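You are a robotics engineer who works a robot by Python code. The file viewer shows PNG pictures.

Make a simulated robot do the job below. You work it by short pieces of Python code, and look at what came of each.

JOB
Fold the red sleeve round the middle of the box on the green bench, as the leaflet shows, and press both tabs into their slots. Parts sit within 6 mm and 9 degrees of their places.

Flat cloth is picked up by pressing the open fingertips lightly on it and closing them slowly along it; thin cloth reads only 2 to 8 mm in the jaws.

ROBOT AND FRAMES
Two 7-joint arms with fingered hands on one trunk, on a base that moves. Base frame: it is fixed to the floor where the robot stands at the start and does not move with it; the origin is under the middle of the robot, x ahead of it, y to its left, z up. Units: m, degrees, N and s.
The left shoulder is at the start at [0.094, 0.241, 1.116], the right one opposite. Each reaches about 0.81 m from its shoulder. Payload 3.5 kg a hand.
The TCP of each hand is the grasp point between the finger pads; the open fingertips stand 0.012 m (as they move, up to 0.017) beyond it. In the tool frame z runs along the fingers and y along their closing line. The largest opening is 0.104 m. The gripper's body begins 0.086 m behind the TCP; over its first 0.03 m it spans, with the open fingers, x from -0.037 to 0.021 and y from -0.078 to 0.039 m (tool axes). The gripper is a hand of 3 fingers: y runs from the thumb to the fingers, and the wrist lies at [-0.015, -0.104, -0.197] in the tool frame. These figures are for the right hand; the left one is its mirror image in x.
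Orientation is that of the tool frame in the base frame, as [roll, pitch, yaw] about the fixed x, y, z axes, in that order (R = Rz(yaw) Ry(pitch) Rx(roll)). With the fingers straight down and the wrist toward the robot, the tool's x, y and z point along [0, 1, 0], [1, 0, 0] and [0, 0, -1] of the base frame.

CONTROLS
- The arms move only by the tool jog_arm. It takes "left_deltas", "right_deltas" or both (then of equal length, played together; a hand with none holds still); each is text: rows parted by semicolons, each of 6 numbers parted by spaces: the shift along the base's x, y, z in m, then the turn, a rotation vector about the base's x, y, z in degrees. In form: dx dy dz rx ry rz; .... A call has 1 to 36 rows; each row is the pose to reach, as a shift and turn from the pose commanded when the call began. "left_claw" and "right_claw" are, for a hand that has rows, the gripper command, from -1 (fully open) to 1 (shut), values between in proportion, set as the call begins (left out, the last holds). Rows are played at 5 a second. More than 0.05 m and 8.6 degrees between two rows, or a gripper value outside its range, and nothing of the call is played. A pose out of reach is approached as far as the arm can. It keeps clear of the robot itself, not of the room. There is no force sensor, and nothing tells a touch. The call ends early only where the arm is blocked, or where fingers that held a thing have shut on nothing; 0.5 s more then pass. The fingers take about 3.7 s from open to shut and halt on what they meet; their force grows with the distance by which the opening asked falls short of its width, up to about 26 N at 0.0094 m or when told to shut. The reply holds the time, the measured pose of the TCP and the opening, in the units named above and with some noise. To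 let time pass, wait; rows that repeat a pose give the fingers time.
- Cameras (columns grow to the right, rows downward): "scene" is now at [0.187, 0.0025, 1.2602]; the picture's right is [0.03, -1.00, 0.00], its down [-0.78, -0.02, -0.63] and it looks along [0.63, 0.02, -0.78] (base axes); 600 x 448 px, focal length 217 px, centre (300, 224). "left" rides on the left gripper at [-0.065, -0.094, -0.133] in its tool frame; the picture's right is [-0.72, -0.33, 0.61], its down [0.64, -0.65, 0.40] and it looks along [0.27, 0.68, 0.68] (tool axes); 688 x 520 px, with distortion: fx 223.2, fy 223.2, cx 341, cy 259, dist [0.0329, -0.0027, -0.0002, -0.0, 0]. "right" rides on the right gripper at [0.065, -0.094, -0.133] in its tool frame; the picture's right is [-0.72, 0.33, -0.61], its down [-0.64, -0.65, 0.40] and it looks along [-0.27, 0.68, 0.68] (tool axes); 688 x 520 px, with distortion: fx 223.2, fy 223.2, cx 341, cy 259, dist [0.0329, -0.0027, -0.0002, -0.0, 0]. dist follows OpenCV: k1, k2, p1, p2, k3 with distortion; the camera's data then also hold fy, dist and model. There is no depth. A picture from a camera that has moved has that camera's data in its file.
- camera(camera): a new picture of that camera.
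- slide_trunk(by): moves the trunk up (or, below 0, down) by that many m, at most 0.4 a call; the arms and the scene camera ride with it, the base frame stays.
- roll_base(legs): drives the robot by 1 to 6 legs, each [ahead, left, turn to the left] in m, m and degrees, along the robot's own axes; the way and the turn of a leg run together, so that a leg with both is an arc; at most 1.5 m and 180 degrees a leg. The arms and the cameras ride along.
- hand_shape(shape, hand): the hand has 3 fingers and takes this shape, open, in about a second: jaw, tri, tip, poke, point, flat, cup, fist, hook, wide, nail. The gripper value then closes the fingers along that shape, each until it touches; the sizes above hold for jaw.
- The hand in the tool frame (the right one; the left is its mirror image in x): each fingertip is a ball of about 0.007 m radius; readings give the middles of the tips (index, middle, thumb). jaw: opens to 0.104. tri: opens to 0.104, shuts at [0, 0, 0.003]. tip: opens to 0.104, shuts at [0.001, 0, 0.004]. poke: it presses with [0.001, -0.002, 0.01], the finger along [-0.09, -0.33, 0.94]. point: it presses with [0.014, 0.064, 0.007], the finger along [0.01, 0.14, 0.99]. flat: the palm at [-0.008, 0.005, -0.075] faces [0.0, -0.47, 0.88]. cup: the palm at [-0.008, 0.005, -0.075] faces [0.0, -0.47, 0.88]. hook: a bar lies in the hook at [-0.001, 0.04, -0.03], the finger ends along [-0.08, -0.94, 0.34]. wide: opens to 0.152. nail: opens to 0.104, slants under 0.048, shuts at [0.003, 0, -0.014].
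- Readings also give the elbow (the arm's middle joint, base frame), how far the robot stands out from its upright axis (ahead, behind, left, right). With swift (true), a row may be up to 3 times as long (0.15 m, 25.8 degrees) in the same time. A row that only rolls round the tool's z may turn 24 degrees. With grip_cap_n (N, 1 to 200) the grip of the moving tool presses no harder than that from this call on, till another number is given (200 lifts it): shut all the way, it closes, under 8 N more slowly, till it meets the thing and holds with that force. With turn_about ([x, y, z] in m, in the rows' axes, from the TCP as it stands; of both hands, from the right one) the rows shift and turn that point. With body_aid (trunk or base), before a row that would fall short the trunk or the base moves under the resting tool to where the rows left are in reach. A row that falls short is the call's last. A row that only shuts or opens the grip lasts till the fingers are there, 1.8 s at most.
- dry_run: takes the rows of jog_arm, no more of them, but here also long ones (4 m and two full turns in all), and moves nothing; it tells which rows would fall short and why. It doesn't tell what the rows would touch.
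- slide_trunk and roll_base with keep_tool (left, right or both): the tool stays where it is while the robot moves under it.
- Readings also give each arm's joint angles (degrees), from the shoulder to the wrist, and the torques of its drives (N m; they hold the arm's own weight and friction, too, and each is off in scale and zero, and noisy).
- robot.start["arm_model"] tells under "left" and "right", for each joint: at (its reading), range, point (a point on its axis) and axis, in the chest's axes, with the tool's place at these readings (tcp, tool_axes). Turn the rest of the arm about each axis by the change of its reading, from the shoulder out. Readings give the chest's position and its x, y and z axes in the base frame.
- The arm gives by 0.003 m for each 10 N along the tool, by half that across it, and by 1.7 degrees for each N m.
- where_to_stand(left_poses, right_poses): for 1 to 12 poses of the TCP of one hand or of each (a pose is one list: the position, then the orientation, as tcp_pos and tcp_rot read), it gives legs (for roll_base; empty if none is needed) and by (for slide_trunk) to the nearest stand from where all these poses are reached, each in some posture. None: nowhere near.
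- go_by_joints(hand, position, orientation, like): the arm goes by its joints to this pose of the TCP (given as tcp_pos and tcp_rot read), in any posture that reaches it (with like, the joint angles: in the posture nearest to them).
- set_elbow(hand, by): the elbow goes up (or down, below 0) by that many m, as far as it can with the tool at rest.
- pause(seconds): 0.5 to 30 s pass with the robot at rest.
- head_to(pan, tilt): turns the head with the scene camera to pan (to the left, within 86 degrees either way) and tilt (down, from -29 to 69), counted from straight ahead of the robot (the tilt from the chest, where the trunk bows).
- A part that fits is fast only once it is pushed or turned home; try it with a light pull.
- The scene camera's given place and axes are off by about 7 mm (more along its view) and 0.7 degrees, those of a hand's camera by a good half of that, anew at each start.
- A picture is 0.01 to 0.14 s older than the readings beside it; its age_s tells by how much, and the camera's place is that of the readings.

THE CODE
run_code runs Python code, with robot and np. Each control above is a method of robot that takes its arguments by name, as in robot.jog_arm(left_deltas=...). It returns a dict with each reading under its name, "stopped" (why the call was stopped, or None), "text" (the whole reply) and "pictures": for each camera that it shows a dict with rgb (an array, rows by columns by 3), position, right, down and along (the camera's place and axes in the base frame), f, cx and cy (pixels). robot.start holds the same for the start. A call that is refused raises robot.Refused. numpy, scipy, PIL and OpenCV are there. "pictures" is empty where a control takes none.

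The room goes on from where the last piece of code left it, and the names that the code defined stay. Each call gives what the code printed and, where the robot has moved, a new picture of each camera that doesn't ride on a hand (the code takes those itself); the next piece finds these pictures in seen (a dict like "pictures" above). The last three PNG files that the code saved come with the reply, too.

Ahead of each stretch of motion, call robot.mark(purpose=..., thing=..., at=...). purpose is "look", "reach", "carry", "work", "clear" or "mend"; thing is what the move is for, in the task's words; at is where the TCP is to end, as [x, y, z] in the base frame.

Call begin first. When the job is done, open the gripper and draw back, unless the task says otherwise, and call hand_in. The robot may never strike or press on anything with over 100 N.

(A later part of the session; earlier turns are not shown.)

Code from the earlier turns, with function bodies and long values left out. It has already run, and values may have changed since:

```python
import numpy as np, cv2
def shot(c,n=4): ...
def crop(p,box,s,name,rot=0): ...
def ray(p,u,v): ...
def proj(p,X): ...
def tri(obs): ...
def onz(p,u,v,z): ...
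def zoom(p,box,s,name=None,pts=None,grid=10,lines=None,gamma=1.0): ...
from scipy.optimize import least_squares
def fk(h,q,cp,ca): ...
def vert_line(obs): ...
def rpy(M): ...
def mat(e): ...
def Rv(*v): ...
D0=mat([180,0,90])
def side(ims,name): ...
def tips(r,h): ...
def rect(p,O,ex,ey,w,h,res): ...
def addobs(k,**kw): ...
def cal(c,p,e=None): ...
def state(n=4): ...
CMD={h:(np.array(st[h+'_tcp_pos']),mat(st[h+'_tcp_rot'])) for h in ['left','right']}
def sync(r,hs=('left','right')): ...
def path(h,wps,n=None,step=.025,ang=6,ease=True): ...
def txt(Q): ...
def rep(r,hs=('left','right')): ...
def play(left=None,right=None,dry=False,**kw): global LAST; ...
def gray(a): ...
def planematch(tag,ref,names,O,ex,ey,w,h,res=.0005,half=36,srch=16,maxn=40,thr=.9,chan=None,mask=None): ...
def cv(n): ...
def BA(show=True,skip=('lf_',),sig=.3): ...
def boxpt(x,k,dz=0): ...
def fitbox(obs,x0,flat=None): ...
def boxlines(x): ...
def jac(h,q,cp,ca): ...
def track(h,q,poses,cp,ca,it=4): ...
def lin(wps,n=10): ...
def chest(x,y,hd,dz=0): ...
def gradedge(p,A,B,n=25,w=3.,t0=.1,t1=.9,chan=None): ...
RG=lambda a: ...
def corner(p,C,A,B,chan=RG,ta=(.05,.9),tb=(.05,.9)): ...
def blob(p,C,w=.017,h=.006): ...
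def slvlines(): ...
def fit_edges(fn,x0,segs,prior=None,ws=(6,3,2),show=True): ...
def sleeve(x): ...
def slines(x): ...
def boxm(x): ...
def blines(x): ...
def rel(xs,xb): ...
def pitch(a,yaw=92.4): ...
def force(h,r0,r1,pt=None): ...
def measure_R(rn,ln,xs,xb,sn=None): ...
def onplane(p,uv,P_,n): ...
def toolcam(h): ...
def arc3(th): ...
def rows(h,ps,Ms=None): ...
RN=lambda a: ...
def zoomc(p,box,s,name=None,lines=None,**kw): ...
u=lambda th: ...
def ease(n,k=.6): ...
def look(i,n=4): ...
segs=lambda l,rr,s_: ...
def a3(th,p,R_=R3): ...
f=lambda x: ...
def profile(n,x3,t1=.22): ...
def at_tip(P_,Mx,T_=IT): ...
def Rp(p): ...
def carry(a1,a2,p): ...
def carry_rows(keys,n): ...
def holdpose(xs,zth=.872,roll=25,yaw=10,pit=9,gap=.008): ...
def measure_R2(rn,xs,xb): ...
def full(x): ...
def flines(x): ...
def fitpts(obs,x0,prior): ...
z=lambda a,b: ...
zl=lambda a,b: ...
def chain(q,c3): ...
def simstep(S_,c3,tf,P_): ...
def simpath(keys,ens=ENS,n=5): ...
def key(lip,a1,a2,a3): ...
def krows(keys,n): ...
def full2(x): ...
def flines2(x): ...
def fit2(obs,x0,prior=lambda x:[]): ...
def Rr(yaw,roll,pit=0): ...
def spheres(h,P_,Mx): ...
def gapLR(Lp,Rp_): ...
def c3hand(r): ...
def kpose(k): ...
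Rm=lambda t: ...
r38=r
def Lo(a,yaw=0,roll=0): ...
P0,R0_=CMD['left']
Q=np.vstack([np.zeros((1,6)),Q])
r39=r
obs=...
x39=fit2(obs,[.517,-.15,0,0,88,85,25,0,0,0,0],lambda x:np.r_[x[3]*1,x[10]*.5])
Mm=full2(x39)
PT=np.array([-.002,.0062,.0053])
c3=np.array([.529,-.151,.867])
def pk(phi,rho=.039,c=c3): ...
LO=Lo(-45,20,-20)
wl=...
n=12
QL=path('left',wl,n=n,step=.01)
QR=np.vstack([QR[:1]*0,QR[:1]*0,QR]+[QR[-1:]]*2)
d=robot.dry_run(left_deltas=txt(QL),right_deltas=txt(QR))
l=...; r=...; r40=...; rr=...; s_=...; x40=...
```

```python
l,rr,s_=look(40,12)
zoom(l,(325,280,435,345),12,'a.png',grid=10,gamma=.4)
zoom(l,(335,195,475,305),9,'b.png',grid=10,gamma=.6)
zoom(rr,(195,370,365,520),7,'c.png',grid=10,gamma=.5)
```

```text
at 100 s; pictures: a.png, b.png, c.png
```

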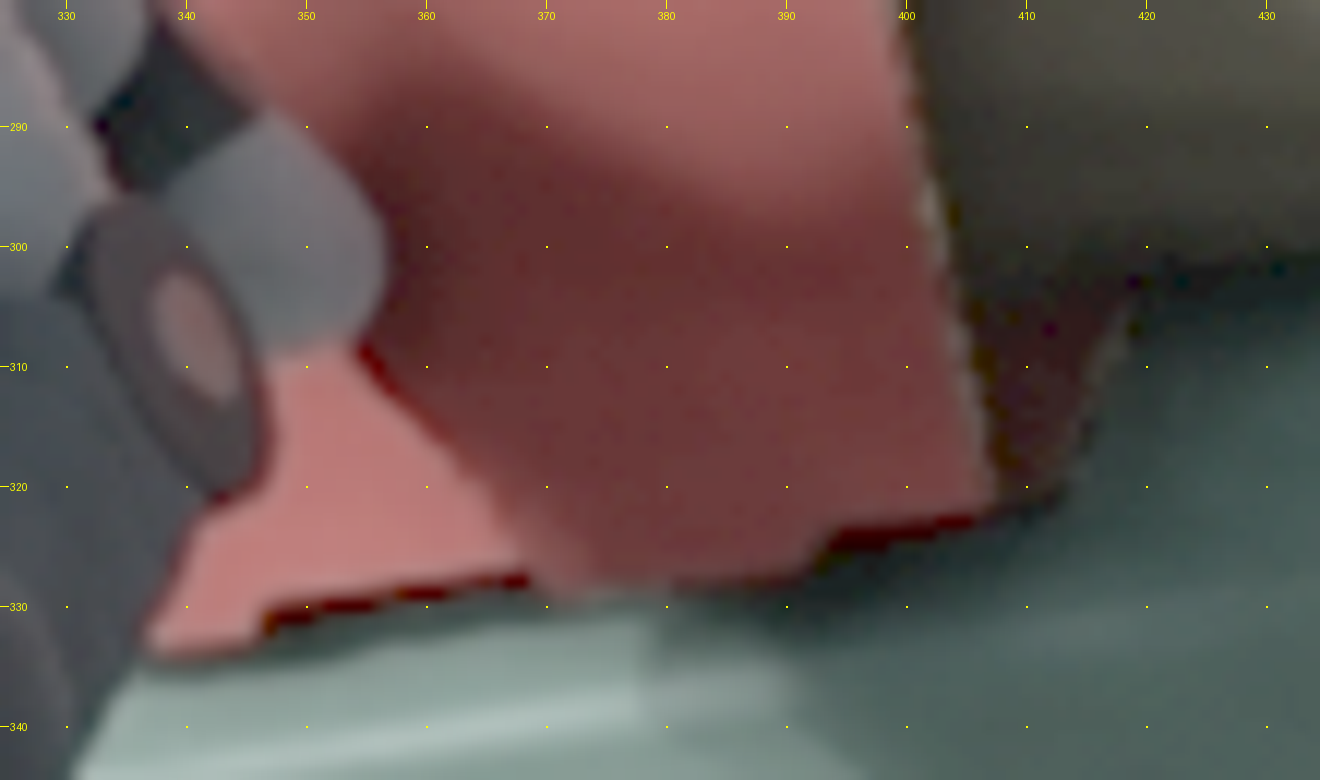

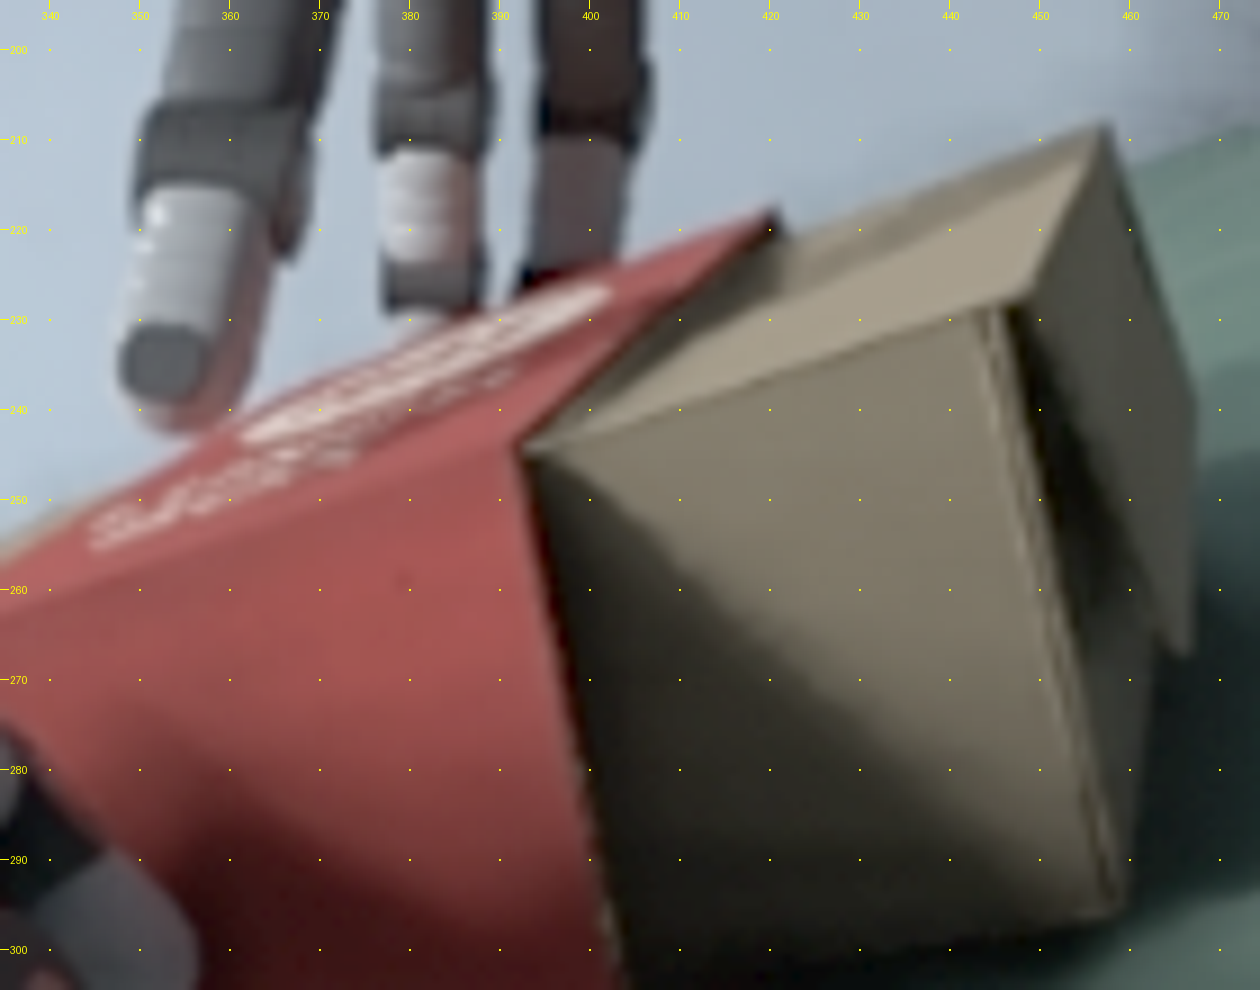

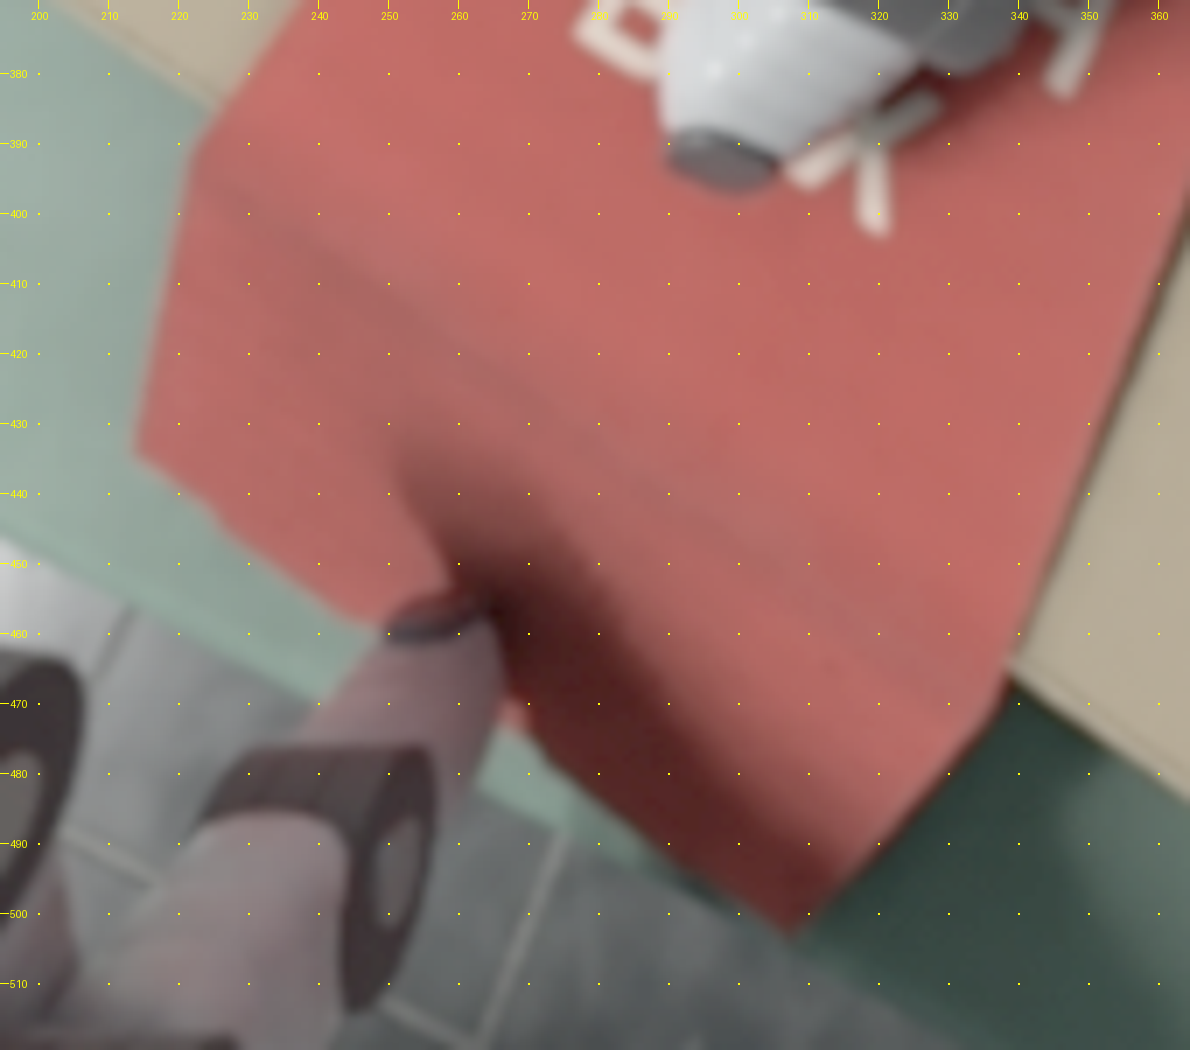

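```python
def shift(p,t): q=dict(p); q['position']=p['position']+np.array(t)/1000; return q
def fit3(ol,orr,x0,prior=lambda x:[]):
    def rs(y):
        Mm=full2(y[:11]); l2=shift(l,y[11:])
        return np.concatenate([proj(l2,Mm[k])-uv for k,uv in ol]+[proj(rr,Mm[k])-uv for k,uv in orr]+[np.r_[y[3]*2,y[10]*1,y[11:]*.2],prior(y)])
    s=least_squares(rs,np.r_[x0[:11],0,0,0],x_scale='jac'); print(s.fun.round(1)); print(s.x.round(4))
    Mm=full2(s.x[:11]); print({k:Mm[k].round(4).tolist() for k in ['n','s','c1','c2','c3','f','bc']}); return s.x
y40=fit3([('c2R',(420.5,217.5)),('c3R',(391.5,244)),('fR',(406.7,322)),('nR',(413,320.5)),('NR',(448,228)),('FR',(457.5,207.7))],
 [('c3L',(221.7,391)),('fL',(213.3,434.3)),('fR',(307.5,504)),('c3R',(336.5,471.5)),('NL',(170.5,349)),('FL',(286,227.3)),('NR',(402.3,510.7)),('c2L',(329,242))],x40)
print(tips(r40,'left')[0]+y40[11:]/1000, proj(l,tips(r40,'left')[0]), tri([(shift(l,y40[11:]),348,301),(rr,257,463)]), tri([(shift(l,y40[11:]),354.5,235),(rr,301,384)]), tips(r40,'right')[2])
```

```text
[ 1.   0.7 -0.5  0.2 -0.1 -0.1  0.4  0.1 -0.2 -0.8 -0.   0.3 -0.4  0.7 -0.   0.2  0.4 -0.1 -0.4 -0.6 -0.1 -0.3 -0.2  0.1  0.2  0.2  0.7 -0.6  0.6 -0.5 -0.
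 -0.6 -0.3]
[ 0.5156 -0.154   1.268   0.3207 89.2914 91.2586 60.4624 -0.9654  2.3319 -0.4821 -0.4727 -0.1444 -3.0427 -1.5144]
{'n': [0.5156, -0.154, 0.8027], 's': [0.5298, -0.1537, 0.8028], 'c1': [0.6656, -0.1507, 0.8036], 'c2': [0.666, -0.1507, 0.8606], 'c3': [0.5308, -0.1537, 0.8585], 'f': [0.5036, -0.1543, 0.8087], 'bc': [0.5963, -0.1499, 0.857]}
[ 0.505  -0.158   0.8248] [353.8065 307.7812] (array([ 0.5089, -0.1525,  0.8297]), [array([ 0.1, -0. ]), array([-0.1,  0. ])]) (array([ 0.5557, -0.1543,  0.8749]), [array([-0.2,  0.1]), array([0.4, 0. ])]) [ 0.5591 -0.1532  0.8719]
at 100 s; pictures: none, as the robot has not moved
```

```python
P0,R0_=CMD['left']
Q=np.array([[.0008,0,.002,0,0,0],[.0022,0,.0052,0,0,0],[.0045,0,.0066,0,0,0],[.0078,0,.0062,0,0,0],[.011,0,.0056,0,0,0],[.0135,0,.0054,0,0,0]])
robot.mark(purpose='work',thing='front panel, tabs over their slots',at=list(P0+Q[-1,:3]))
r=play(left=Q); r41=r
print(tips(r,'left').round(4),tips(r,'right').round(4))
l,rr,s_=look(41,12)
zoom(l,(315,275,425,340),12,'a.png',grid=10,gamma=.4)
zoom(l,(290,190,480,345),7,'b.png',grid=10,gamma=.6)
zoom(rr,(195,360,365,520),7,'c.png',grid=10,gamma=.5)
```

```text
t 101.5 stopped None base [0.0203, -0.2591, 0.1] chest [0.0943, -0.259, 1.1195]
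left [0.5166, -0.1539, 0.837] [135.1, 20.0, 109.7] w 0.0 err mm [-0.5 -1.7  1.8]
  q [34.1, 23.3, -71.7, 120.4, -54.8, -97.1, 97.4] tau [6.21, 0.2, 4.7, 4.62, -1.01, 0.44, 0.11] elbow [0.2319, 0.0776, 0.8515] tips [[-0.0013, -0.0017, 0.0024], [0.0087, -0.0038, -0.0476], [-0.0052, -0.002, -0.0404]]
[[ 0.5178 -0.1558  0.8347]
 [ 0.4761 -0.1484  0.8632]
 [ 0.4869 -0.1598  0.8643]] [[ 0.6744 -0.1325  0.8527]
 [ 0.6761 -0.1465  0.8433]
 [ 0.5595 -0.1532  0.8721]]
at 123 s; pictures: scene, a.png, b.png, c.png
```

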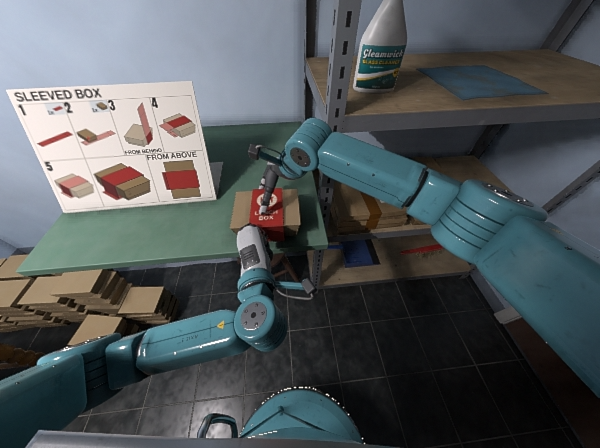

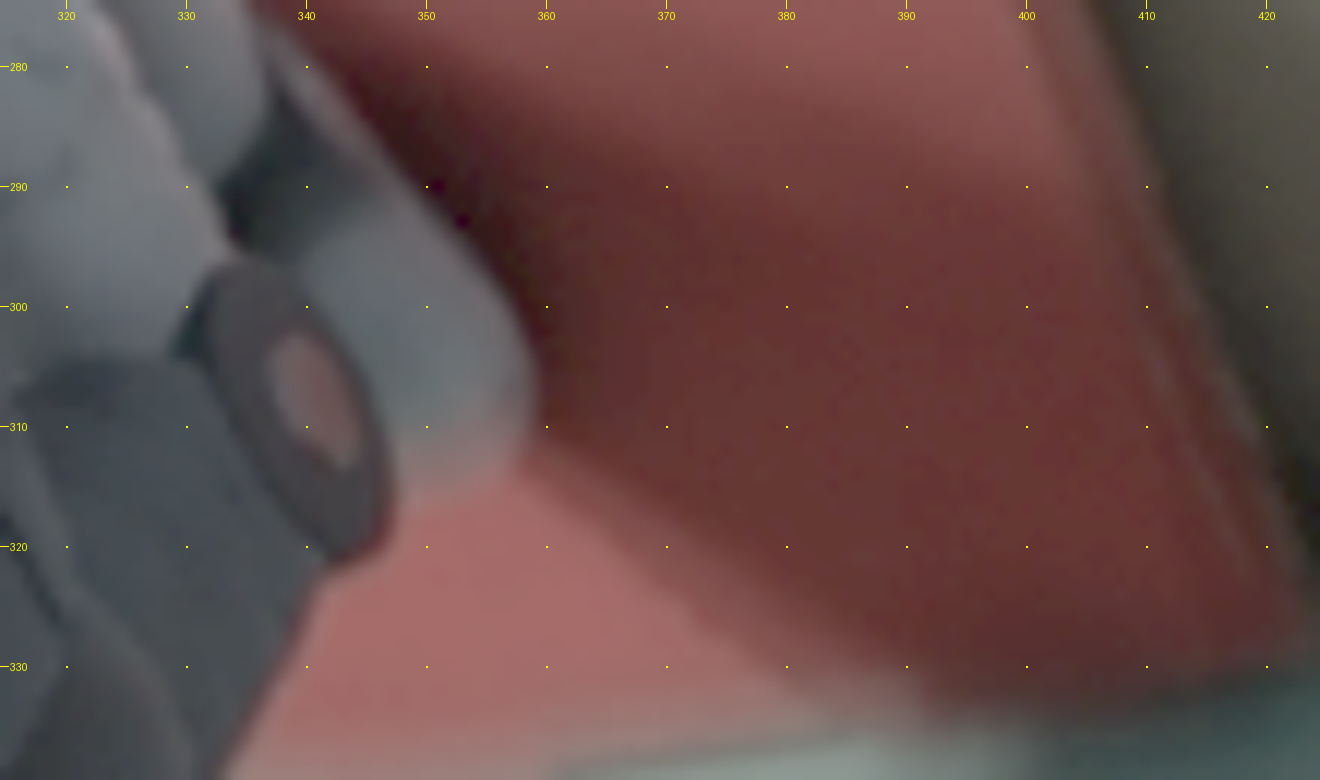

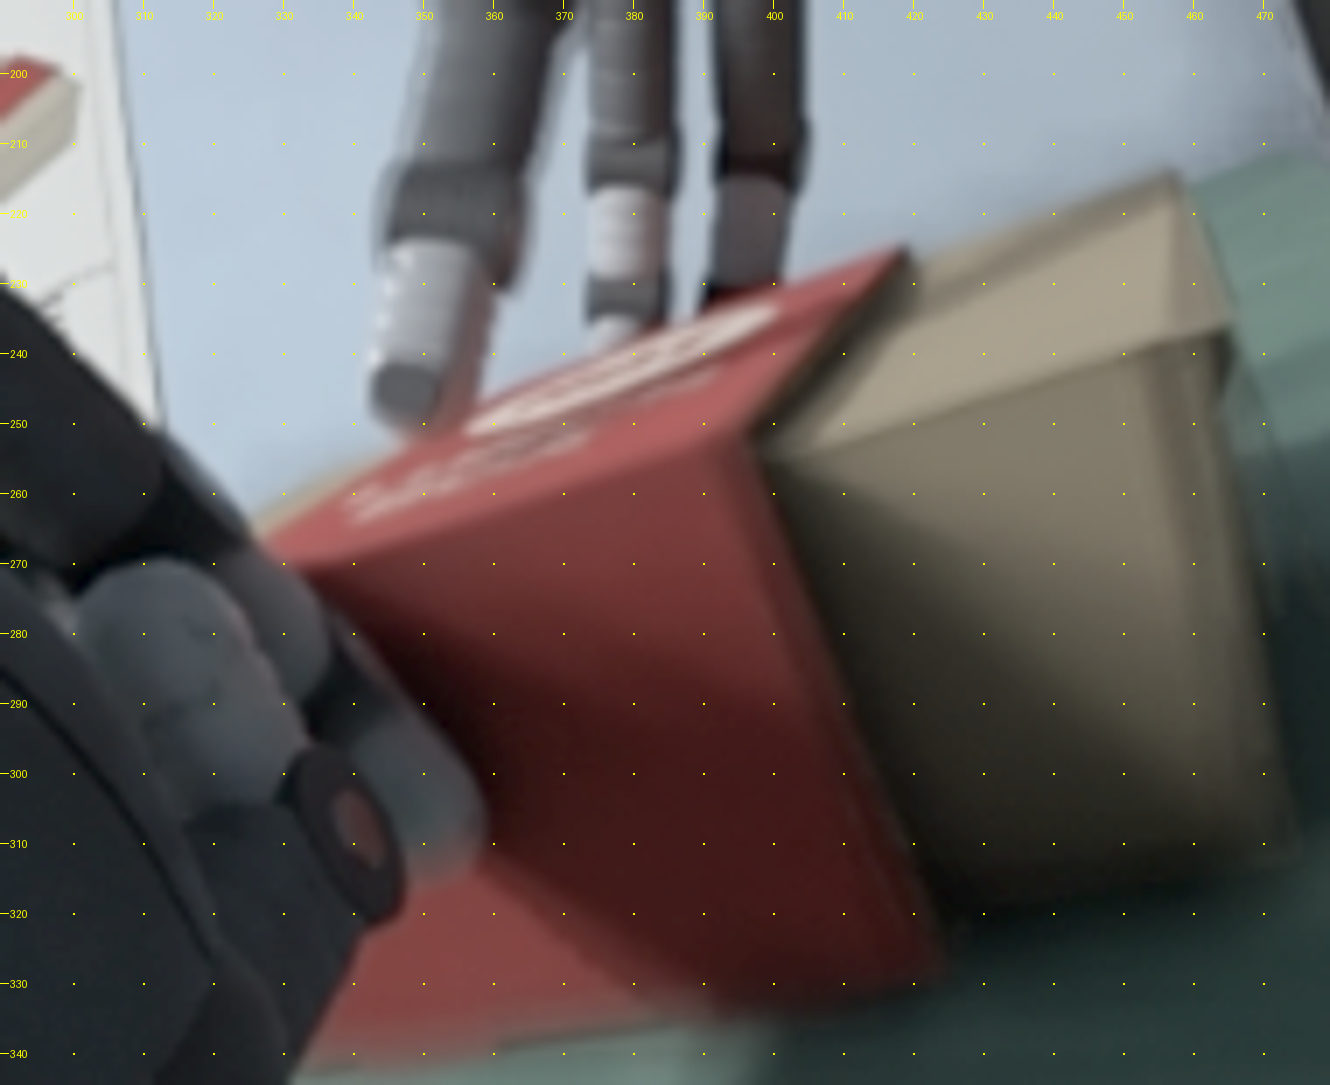

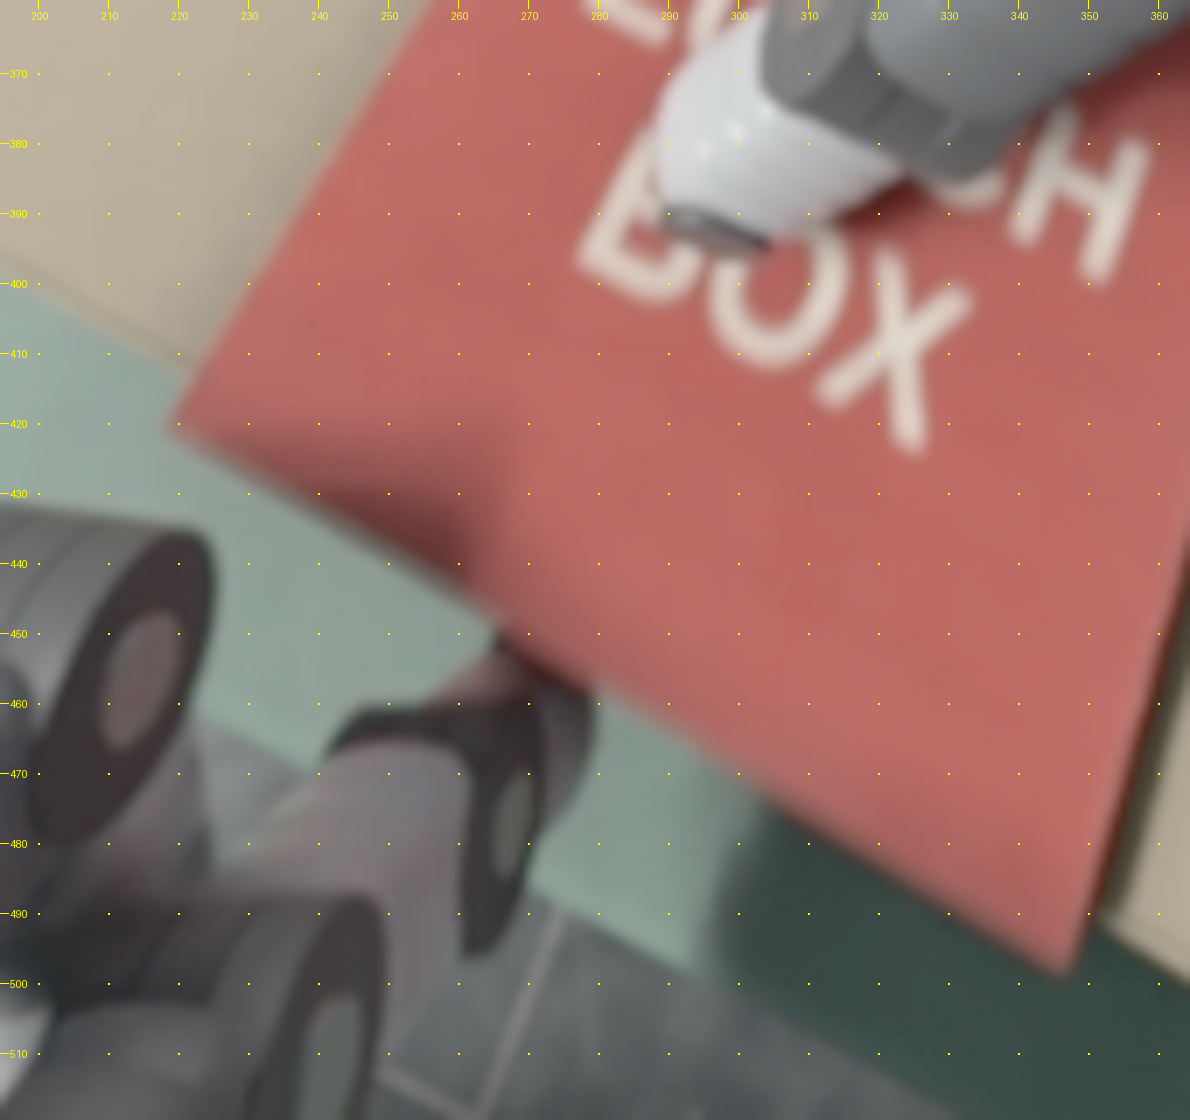

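```python
l,rr,s_=look(42,1)
r=robot.camera(camera='left'); print(r['text'][:3000])
zoom(l,(290,190,500,360),6,'b.png',grid=10,gamma=.5)
zoom(rr,(120,200,480,520),3.5,'c.png',grid=20,gamma=.6)
zoom(s_,(200,130,350,300),6,'a.png',grid=10,gamma=.7)
```

```text
taken
at 127 s; pictures: b.png, c.png, a.png
```

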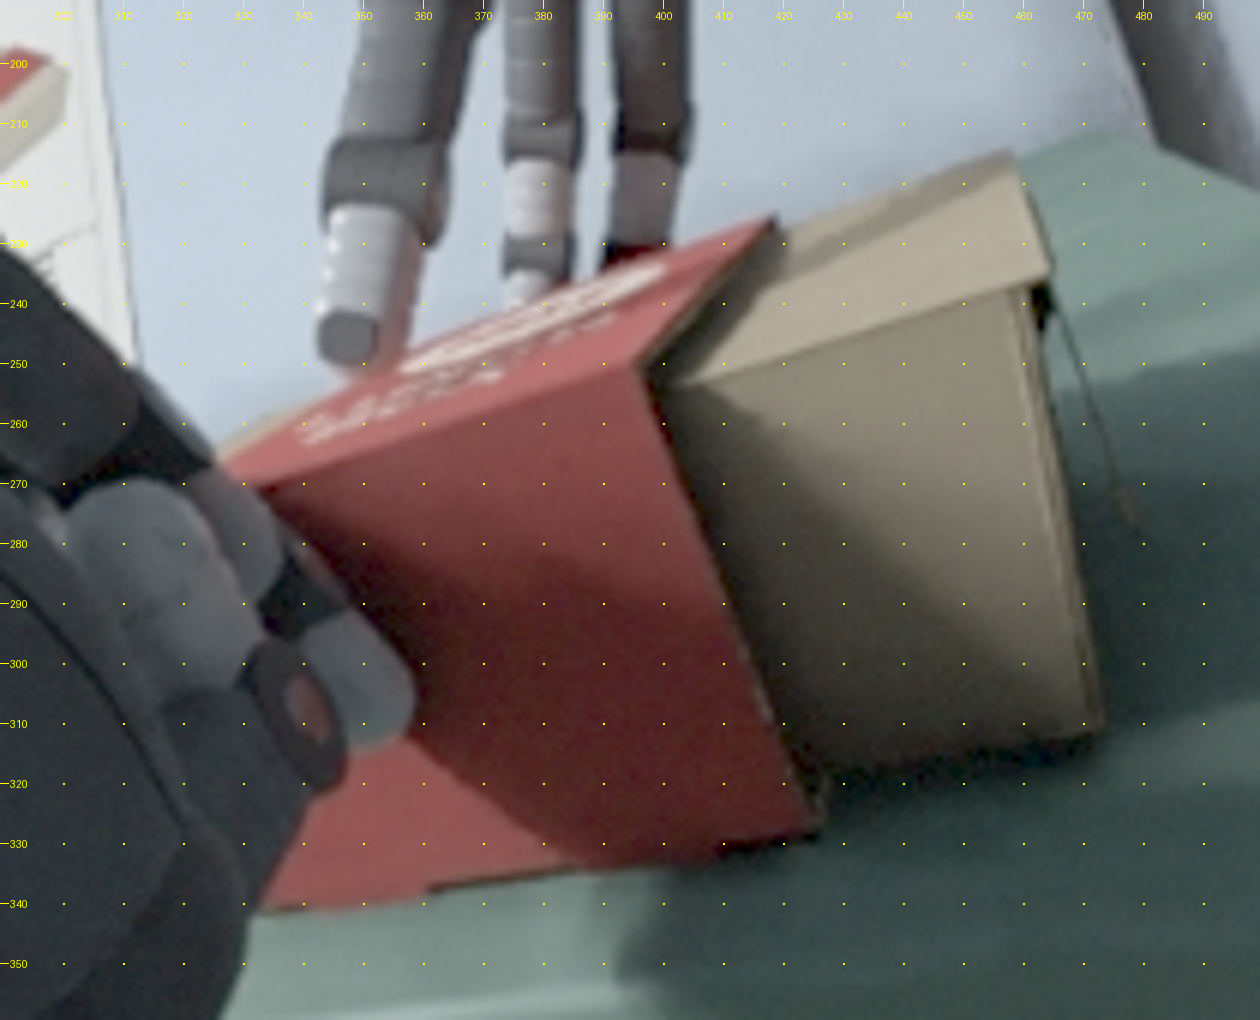

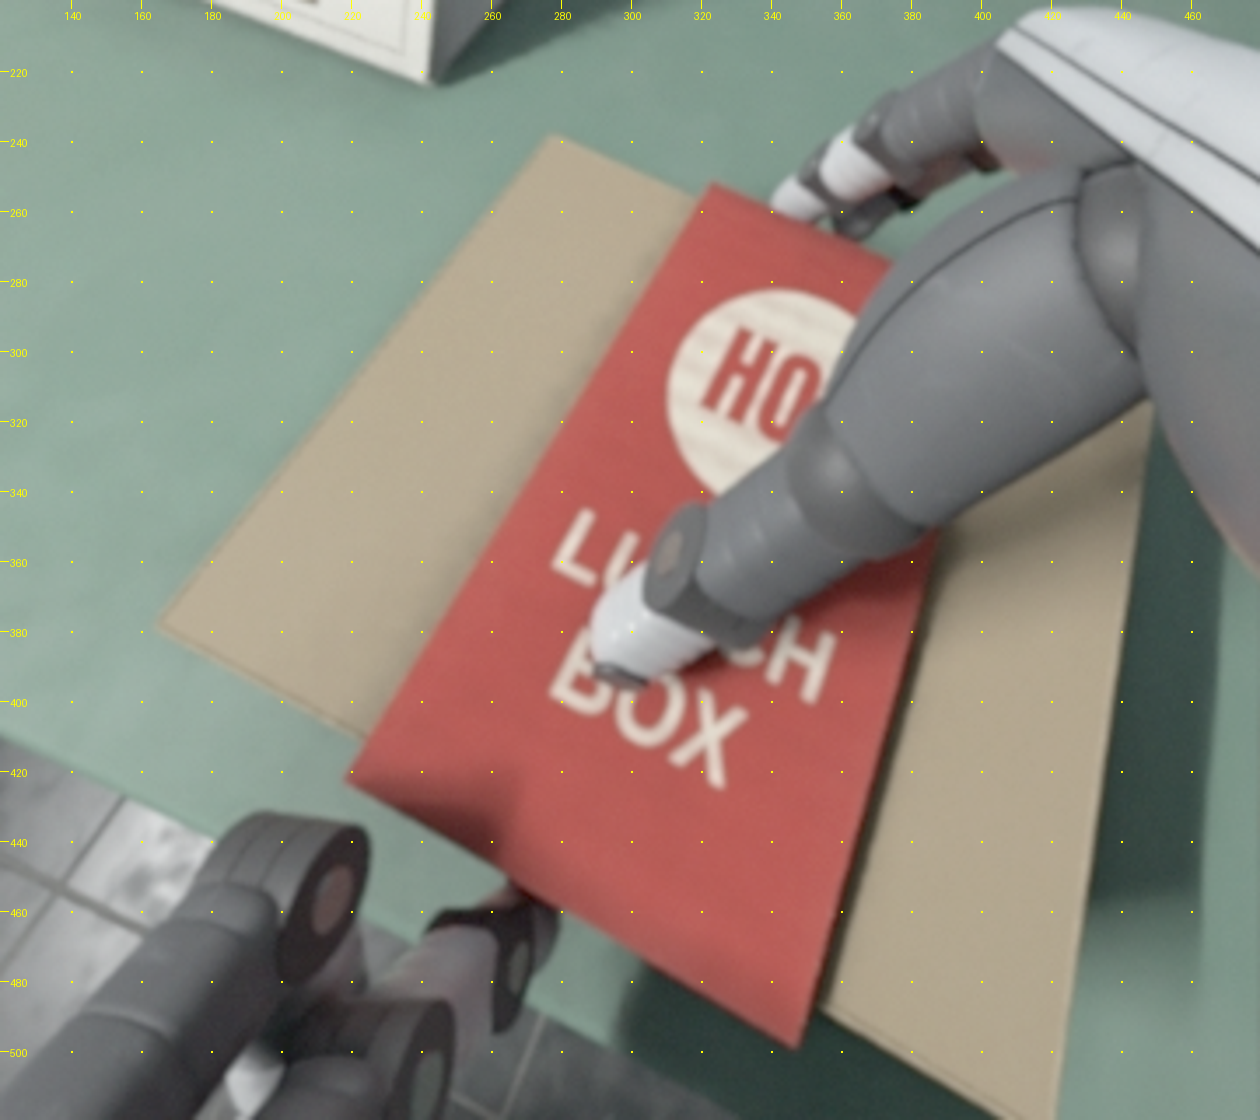

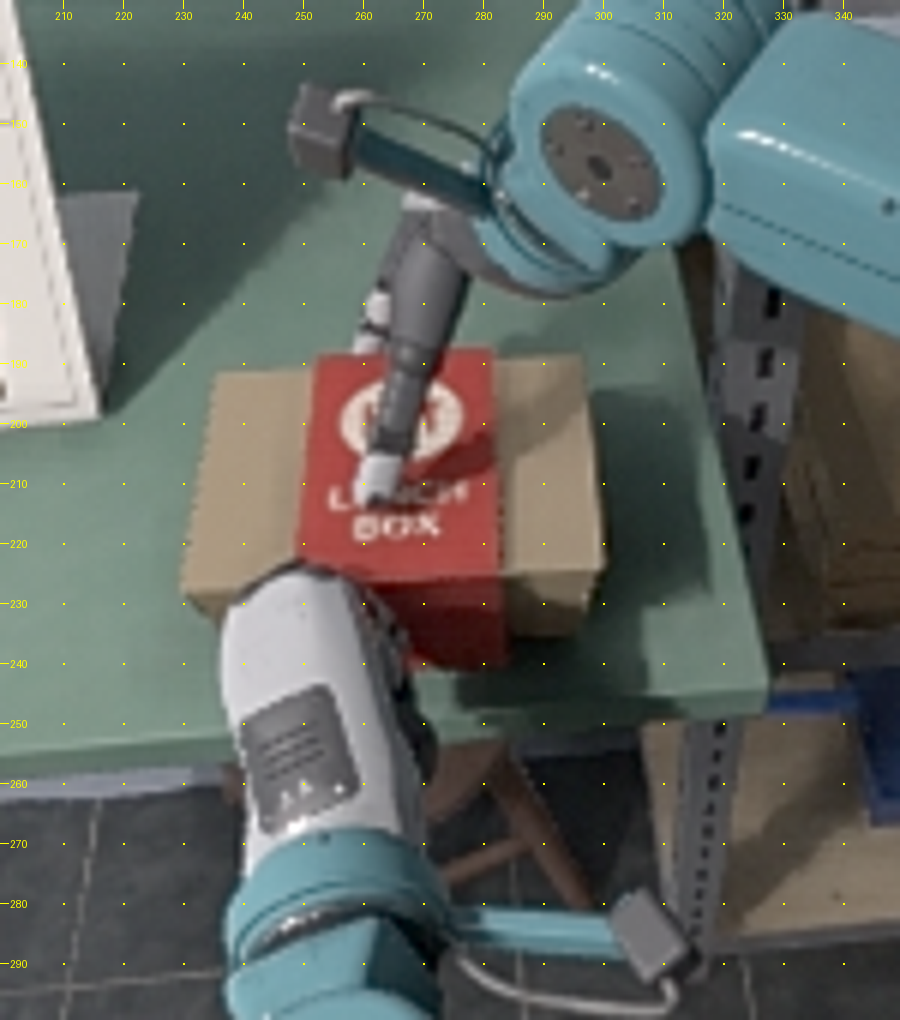

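```python
print(r.keys())
try:
    rep(r); print(tips(r,'left').round(4),tips(r,'right').round(4))
except Exception as e: print('no readings',e)
x0=y40[:11].copy(); x0[2]=7; x0[4:7]=98,80,85
y42=fit3([('c2R',(418,225)),('c3R',(395,250)),('fR',(424,327.5)),('nR',(426,326.5)),('NR',(464.7,235.7)),('FR',(457.7,214.2))],
 [('c3L',(217.5,422)),('c3R',(347.5,500)),('NL',(163.5,378.5)),('FL',(277,237.3)),('c2L',(322.5,251.3))],x0)
zoom(l,(380,290,480,345),12,'a.png',grid=10,gamma=.4)
zoomc(shift(l,y42[11:]),(290,190,500,360),6,'b.png',lines=flines2(y42[:11]),grid=10,gamma=.5)
```

```text
dict_keys(['stopped', 'text', 'taken', 'pictures'])
no readings 'time'
[ 1.1  1.5 -0.2 -0.3  0.3  0.1  0.3  0.5 -0.6 -0.9 -0.5 -0.3 -0.7  0.8 -0.2 -1.  -0.1  0.5  1.  -0.1  0.8 -0.1  1.2  0.  -0.2 -0.4  0.2]
[  0.5236  -0.1631   5.2562   0.6185 105.9088  72.1777  87.4751 -16.0169   1.2893  -0.2155   0.0203  -1.082   -2.0225   1.029 ]
{'n': [0.5236, -0.1631, 0.8032], 's': [0.5377, -0.1618, 0.8034], 'c1': [0.6729, -0.1494, 0.8048], 'c2': [0.6568, -0.1509, 0.8595], 'c3': [0.5222, -0.1632, 0.8625], 'f': [0.5184, -0.1636, 0.8059], 'bc': [0.5886, -0.1558, 0.8577]}
at 127 s; pictures: a.png, b.png
```

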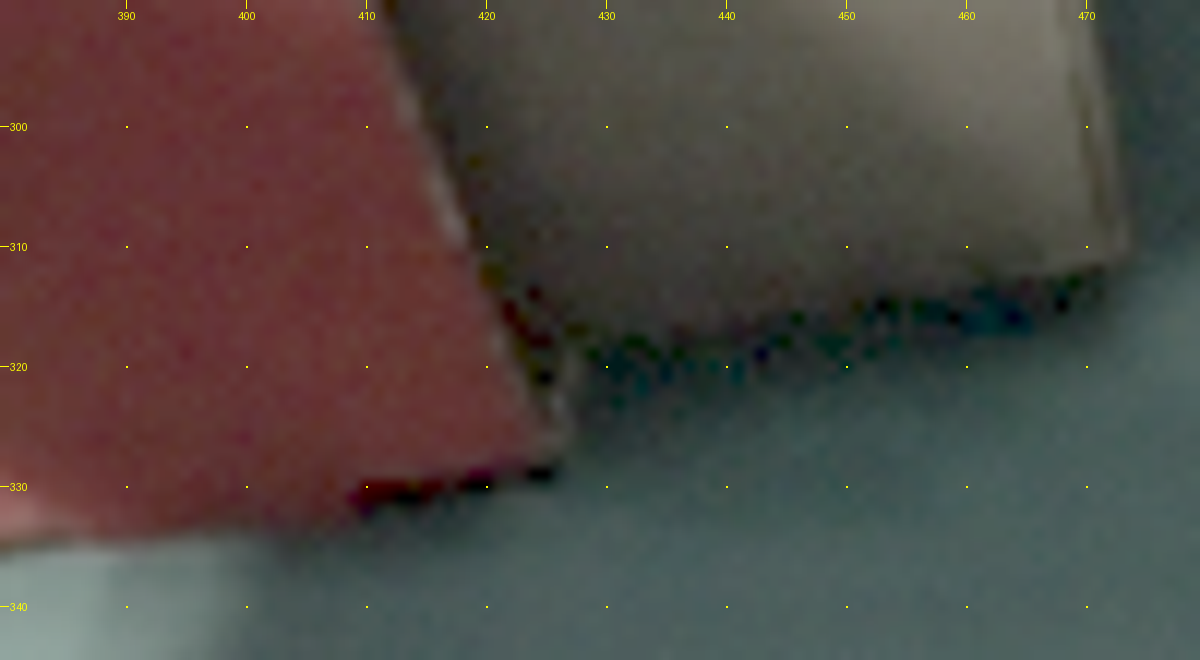

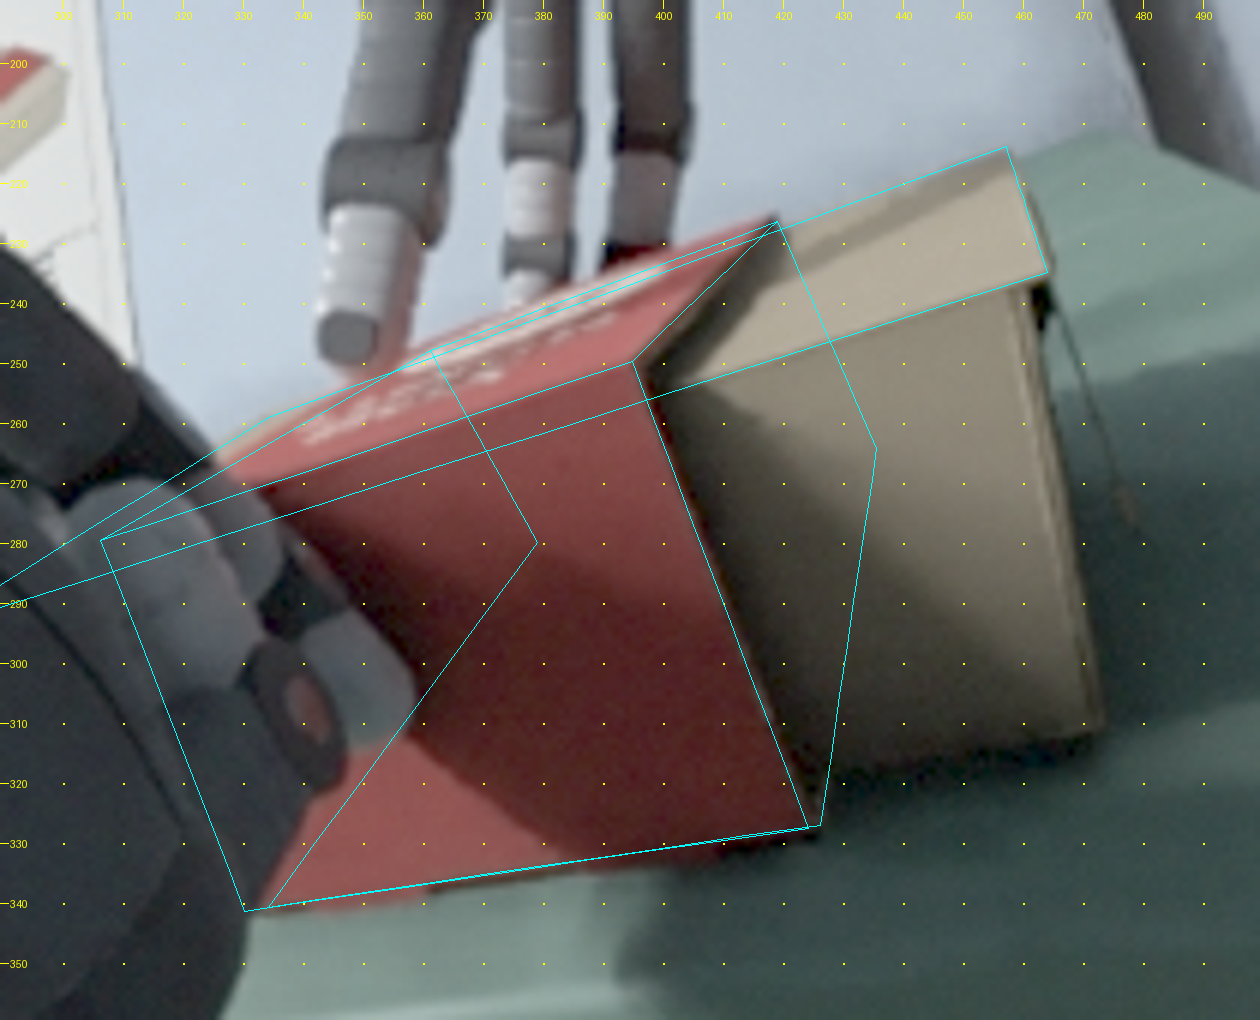

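```python
d=robot.dry_run(left_deltas='0 0 0 0 0 0',right_deltas='0 0 0 0 0 0'); print(d.keys()); print(d['text'])
rep(r41); print({k:v for k,v in r41.items() if k not in ('pictures','text')})
print(force('left',r40,r41,tips(r41,'left')[0]),force('right',r40,r41,tips(r41,'right')[1]))
```

```text
dict_keys(['stopped', 'text', 'every row is in reach', 'left fingertips at the last pose, as now bent (base frame)', 'right fingertips at the last pose, as now bent (base frame)', 'pictures'])
every row is in reach
left fingertips at the last pose, as now bent (base frame): [[0.517, -0.156, 0.834], [0.477, -0.147, 0.862], [0.486, -0.161, 0.862]]
right fingertips at the last pose, as now bent (base frame): [[0.664, -0.132, 0.853], [0.674, -0.147, 0.844], [0.558, -0.153, 0.872]]
t 101.5 stopped None base [0.0203, -0.2591, 0.1] chest [0.0943, -0.259, 1.1195]
left [0.5166, -0.1539, 0.837] [135.1, 20.0, 109.7] w 0.0 err mm [-0.5 -1.7  1.8]
  q [34.1, 23.3, -71.7, 120.4, -54.8, -97.1, 97.4] tau [6.21, 0.2, 4.7, 4.62, -1.01, 0.44, 0.11] elbow [0.2319, 0.0776, 0.8515] tips [[-0.0013, -0.0017, 0.0024], [0.0087, -0.0038, -0.0476], [-0.0052, -0.002, -0.0404]]
right [0.6175, -0.1463, 0.8624] [-168.2, -27.5, 92.2] w 0.0966 err mm [1.5 0.6 1.3]
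  q [83.6, 4.0, -74.7, 69.6, 57.5, -60.7, 68.0] tau [14.34, -2.92, 5.12, 2.57, 0.12, 0.39, -0.04] elbow [0.4031, -0.4946, 1.0286] tips [[0.0058, 0.059, 0.0019], [-0.011, 0.0605, 0.0035], [0.0003, -0.0592, 0.0014]]
{'stopped': None, 'time': 101.5, 'left_tcp_pos': [0.5166, -0.1539, 0.837], 'left_tcp_rot': [135.1, 20.0, 109.7], 'left_width': 0.0, 'left_shape': 'poke', 'left_fingertips': [[-0.0013, -0.0017, 0.0024], [0.0087, -0.0038, -0.0476], [-0.0052, -0.002, -0.0404]], 'left_joint angles': [34.1, 23.3, -71.7, 120.4, -54.8, -97.1, 97.4], 'left_joint torques': [6.21, 0.2, 4.7, 4.62, -1.01, 0.44, 0.11], 'left_elbow': [0.2319, 0.0776, 0.8515], 'right_tcp_pos': [0.6175, -0.1463, 0.8624], 'right_tcp_rot': [-168.2, -27.5, 92.2], 'right_width': 0.0966, 'right_shape': 'jaw', 'right_fingertips': [[0.0058, 0.059, 0.0019], [-0.011, 0.0605, 0.0035], [0.0003, -0.0592, 0.0014]], 'right_joint angles': [83.6, 4.0, -74.7, 69.6, 57.5, -60.7, 68.0], 'right_joint torques': [14.34, -2.92, 5.12, 2.57, 0.12, 0.39, -0.04], 'right_elbow': [0.4031, -0.4946, 1.0286], "left joints allow a turn about the tool's z of": [350.0, -70.0], 'trunk travel left (down, up)': [-0.214, 0.54], 'robot x, y, heading': [0.0203, -0.2591, 0.1], 'stands out': [0.679, 0.24, 0.399, 0.304], 'chest position': [0.0943, -0.259, 1.1195], 'chest axes': [[0.9784, -0.0038, -0.2067], [0.0039, 1.0, 0.0], [0.2067, -0.0008, 0.9784]], 'head pan, tilt': [1.8, 51.0]}
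[-5.4  0.4  2. ] [ 2.1  0.6 -0.7]
at 129 s; pictures: scene
```

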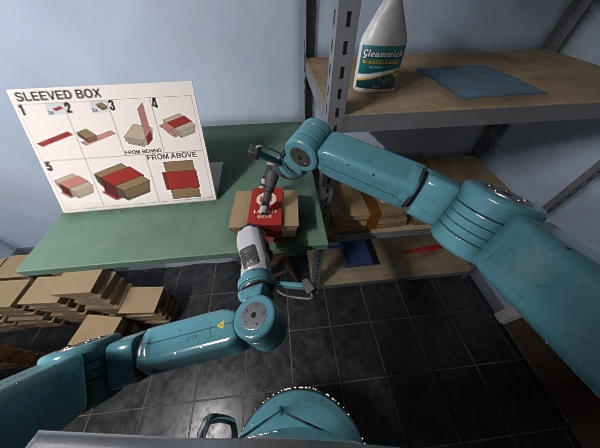

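```python
l,rr,s_=look(43,1)
side([zoom(cv(k),(315,215,415,295),6,grid=10,gamma=.6) for k in ['R39','R40','R43']],'a.png')
side([zoom(cv(k),(270,320,370,410),6,grid=10,gamma=.6) for k in ['R39','R40','R43']],'b.png')
side([zoom(cv(k),(320,200,440,345),5,grid=10,gamma=.5) for k in ['L40','L42','L43']],'c.png')
```

```text
at 131 s; pictures: a.png, b.png, c.png
```

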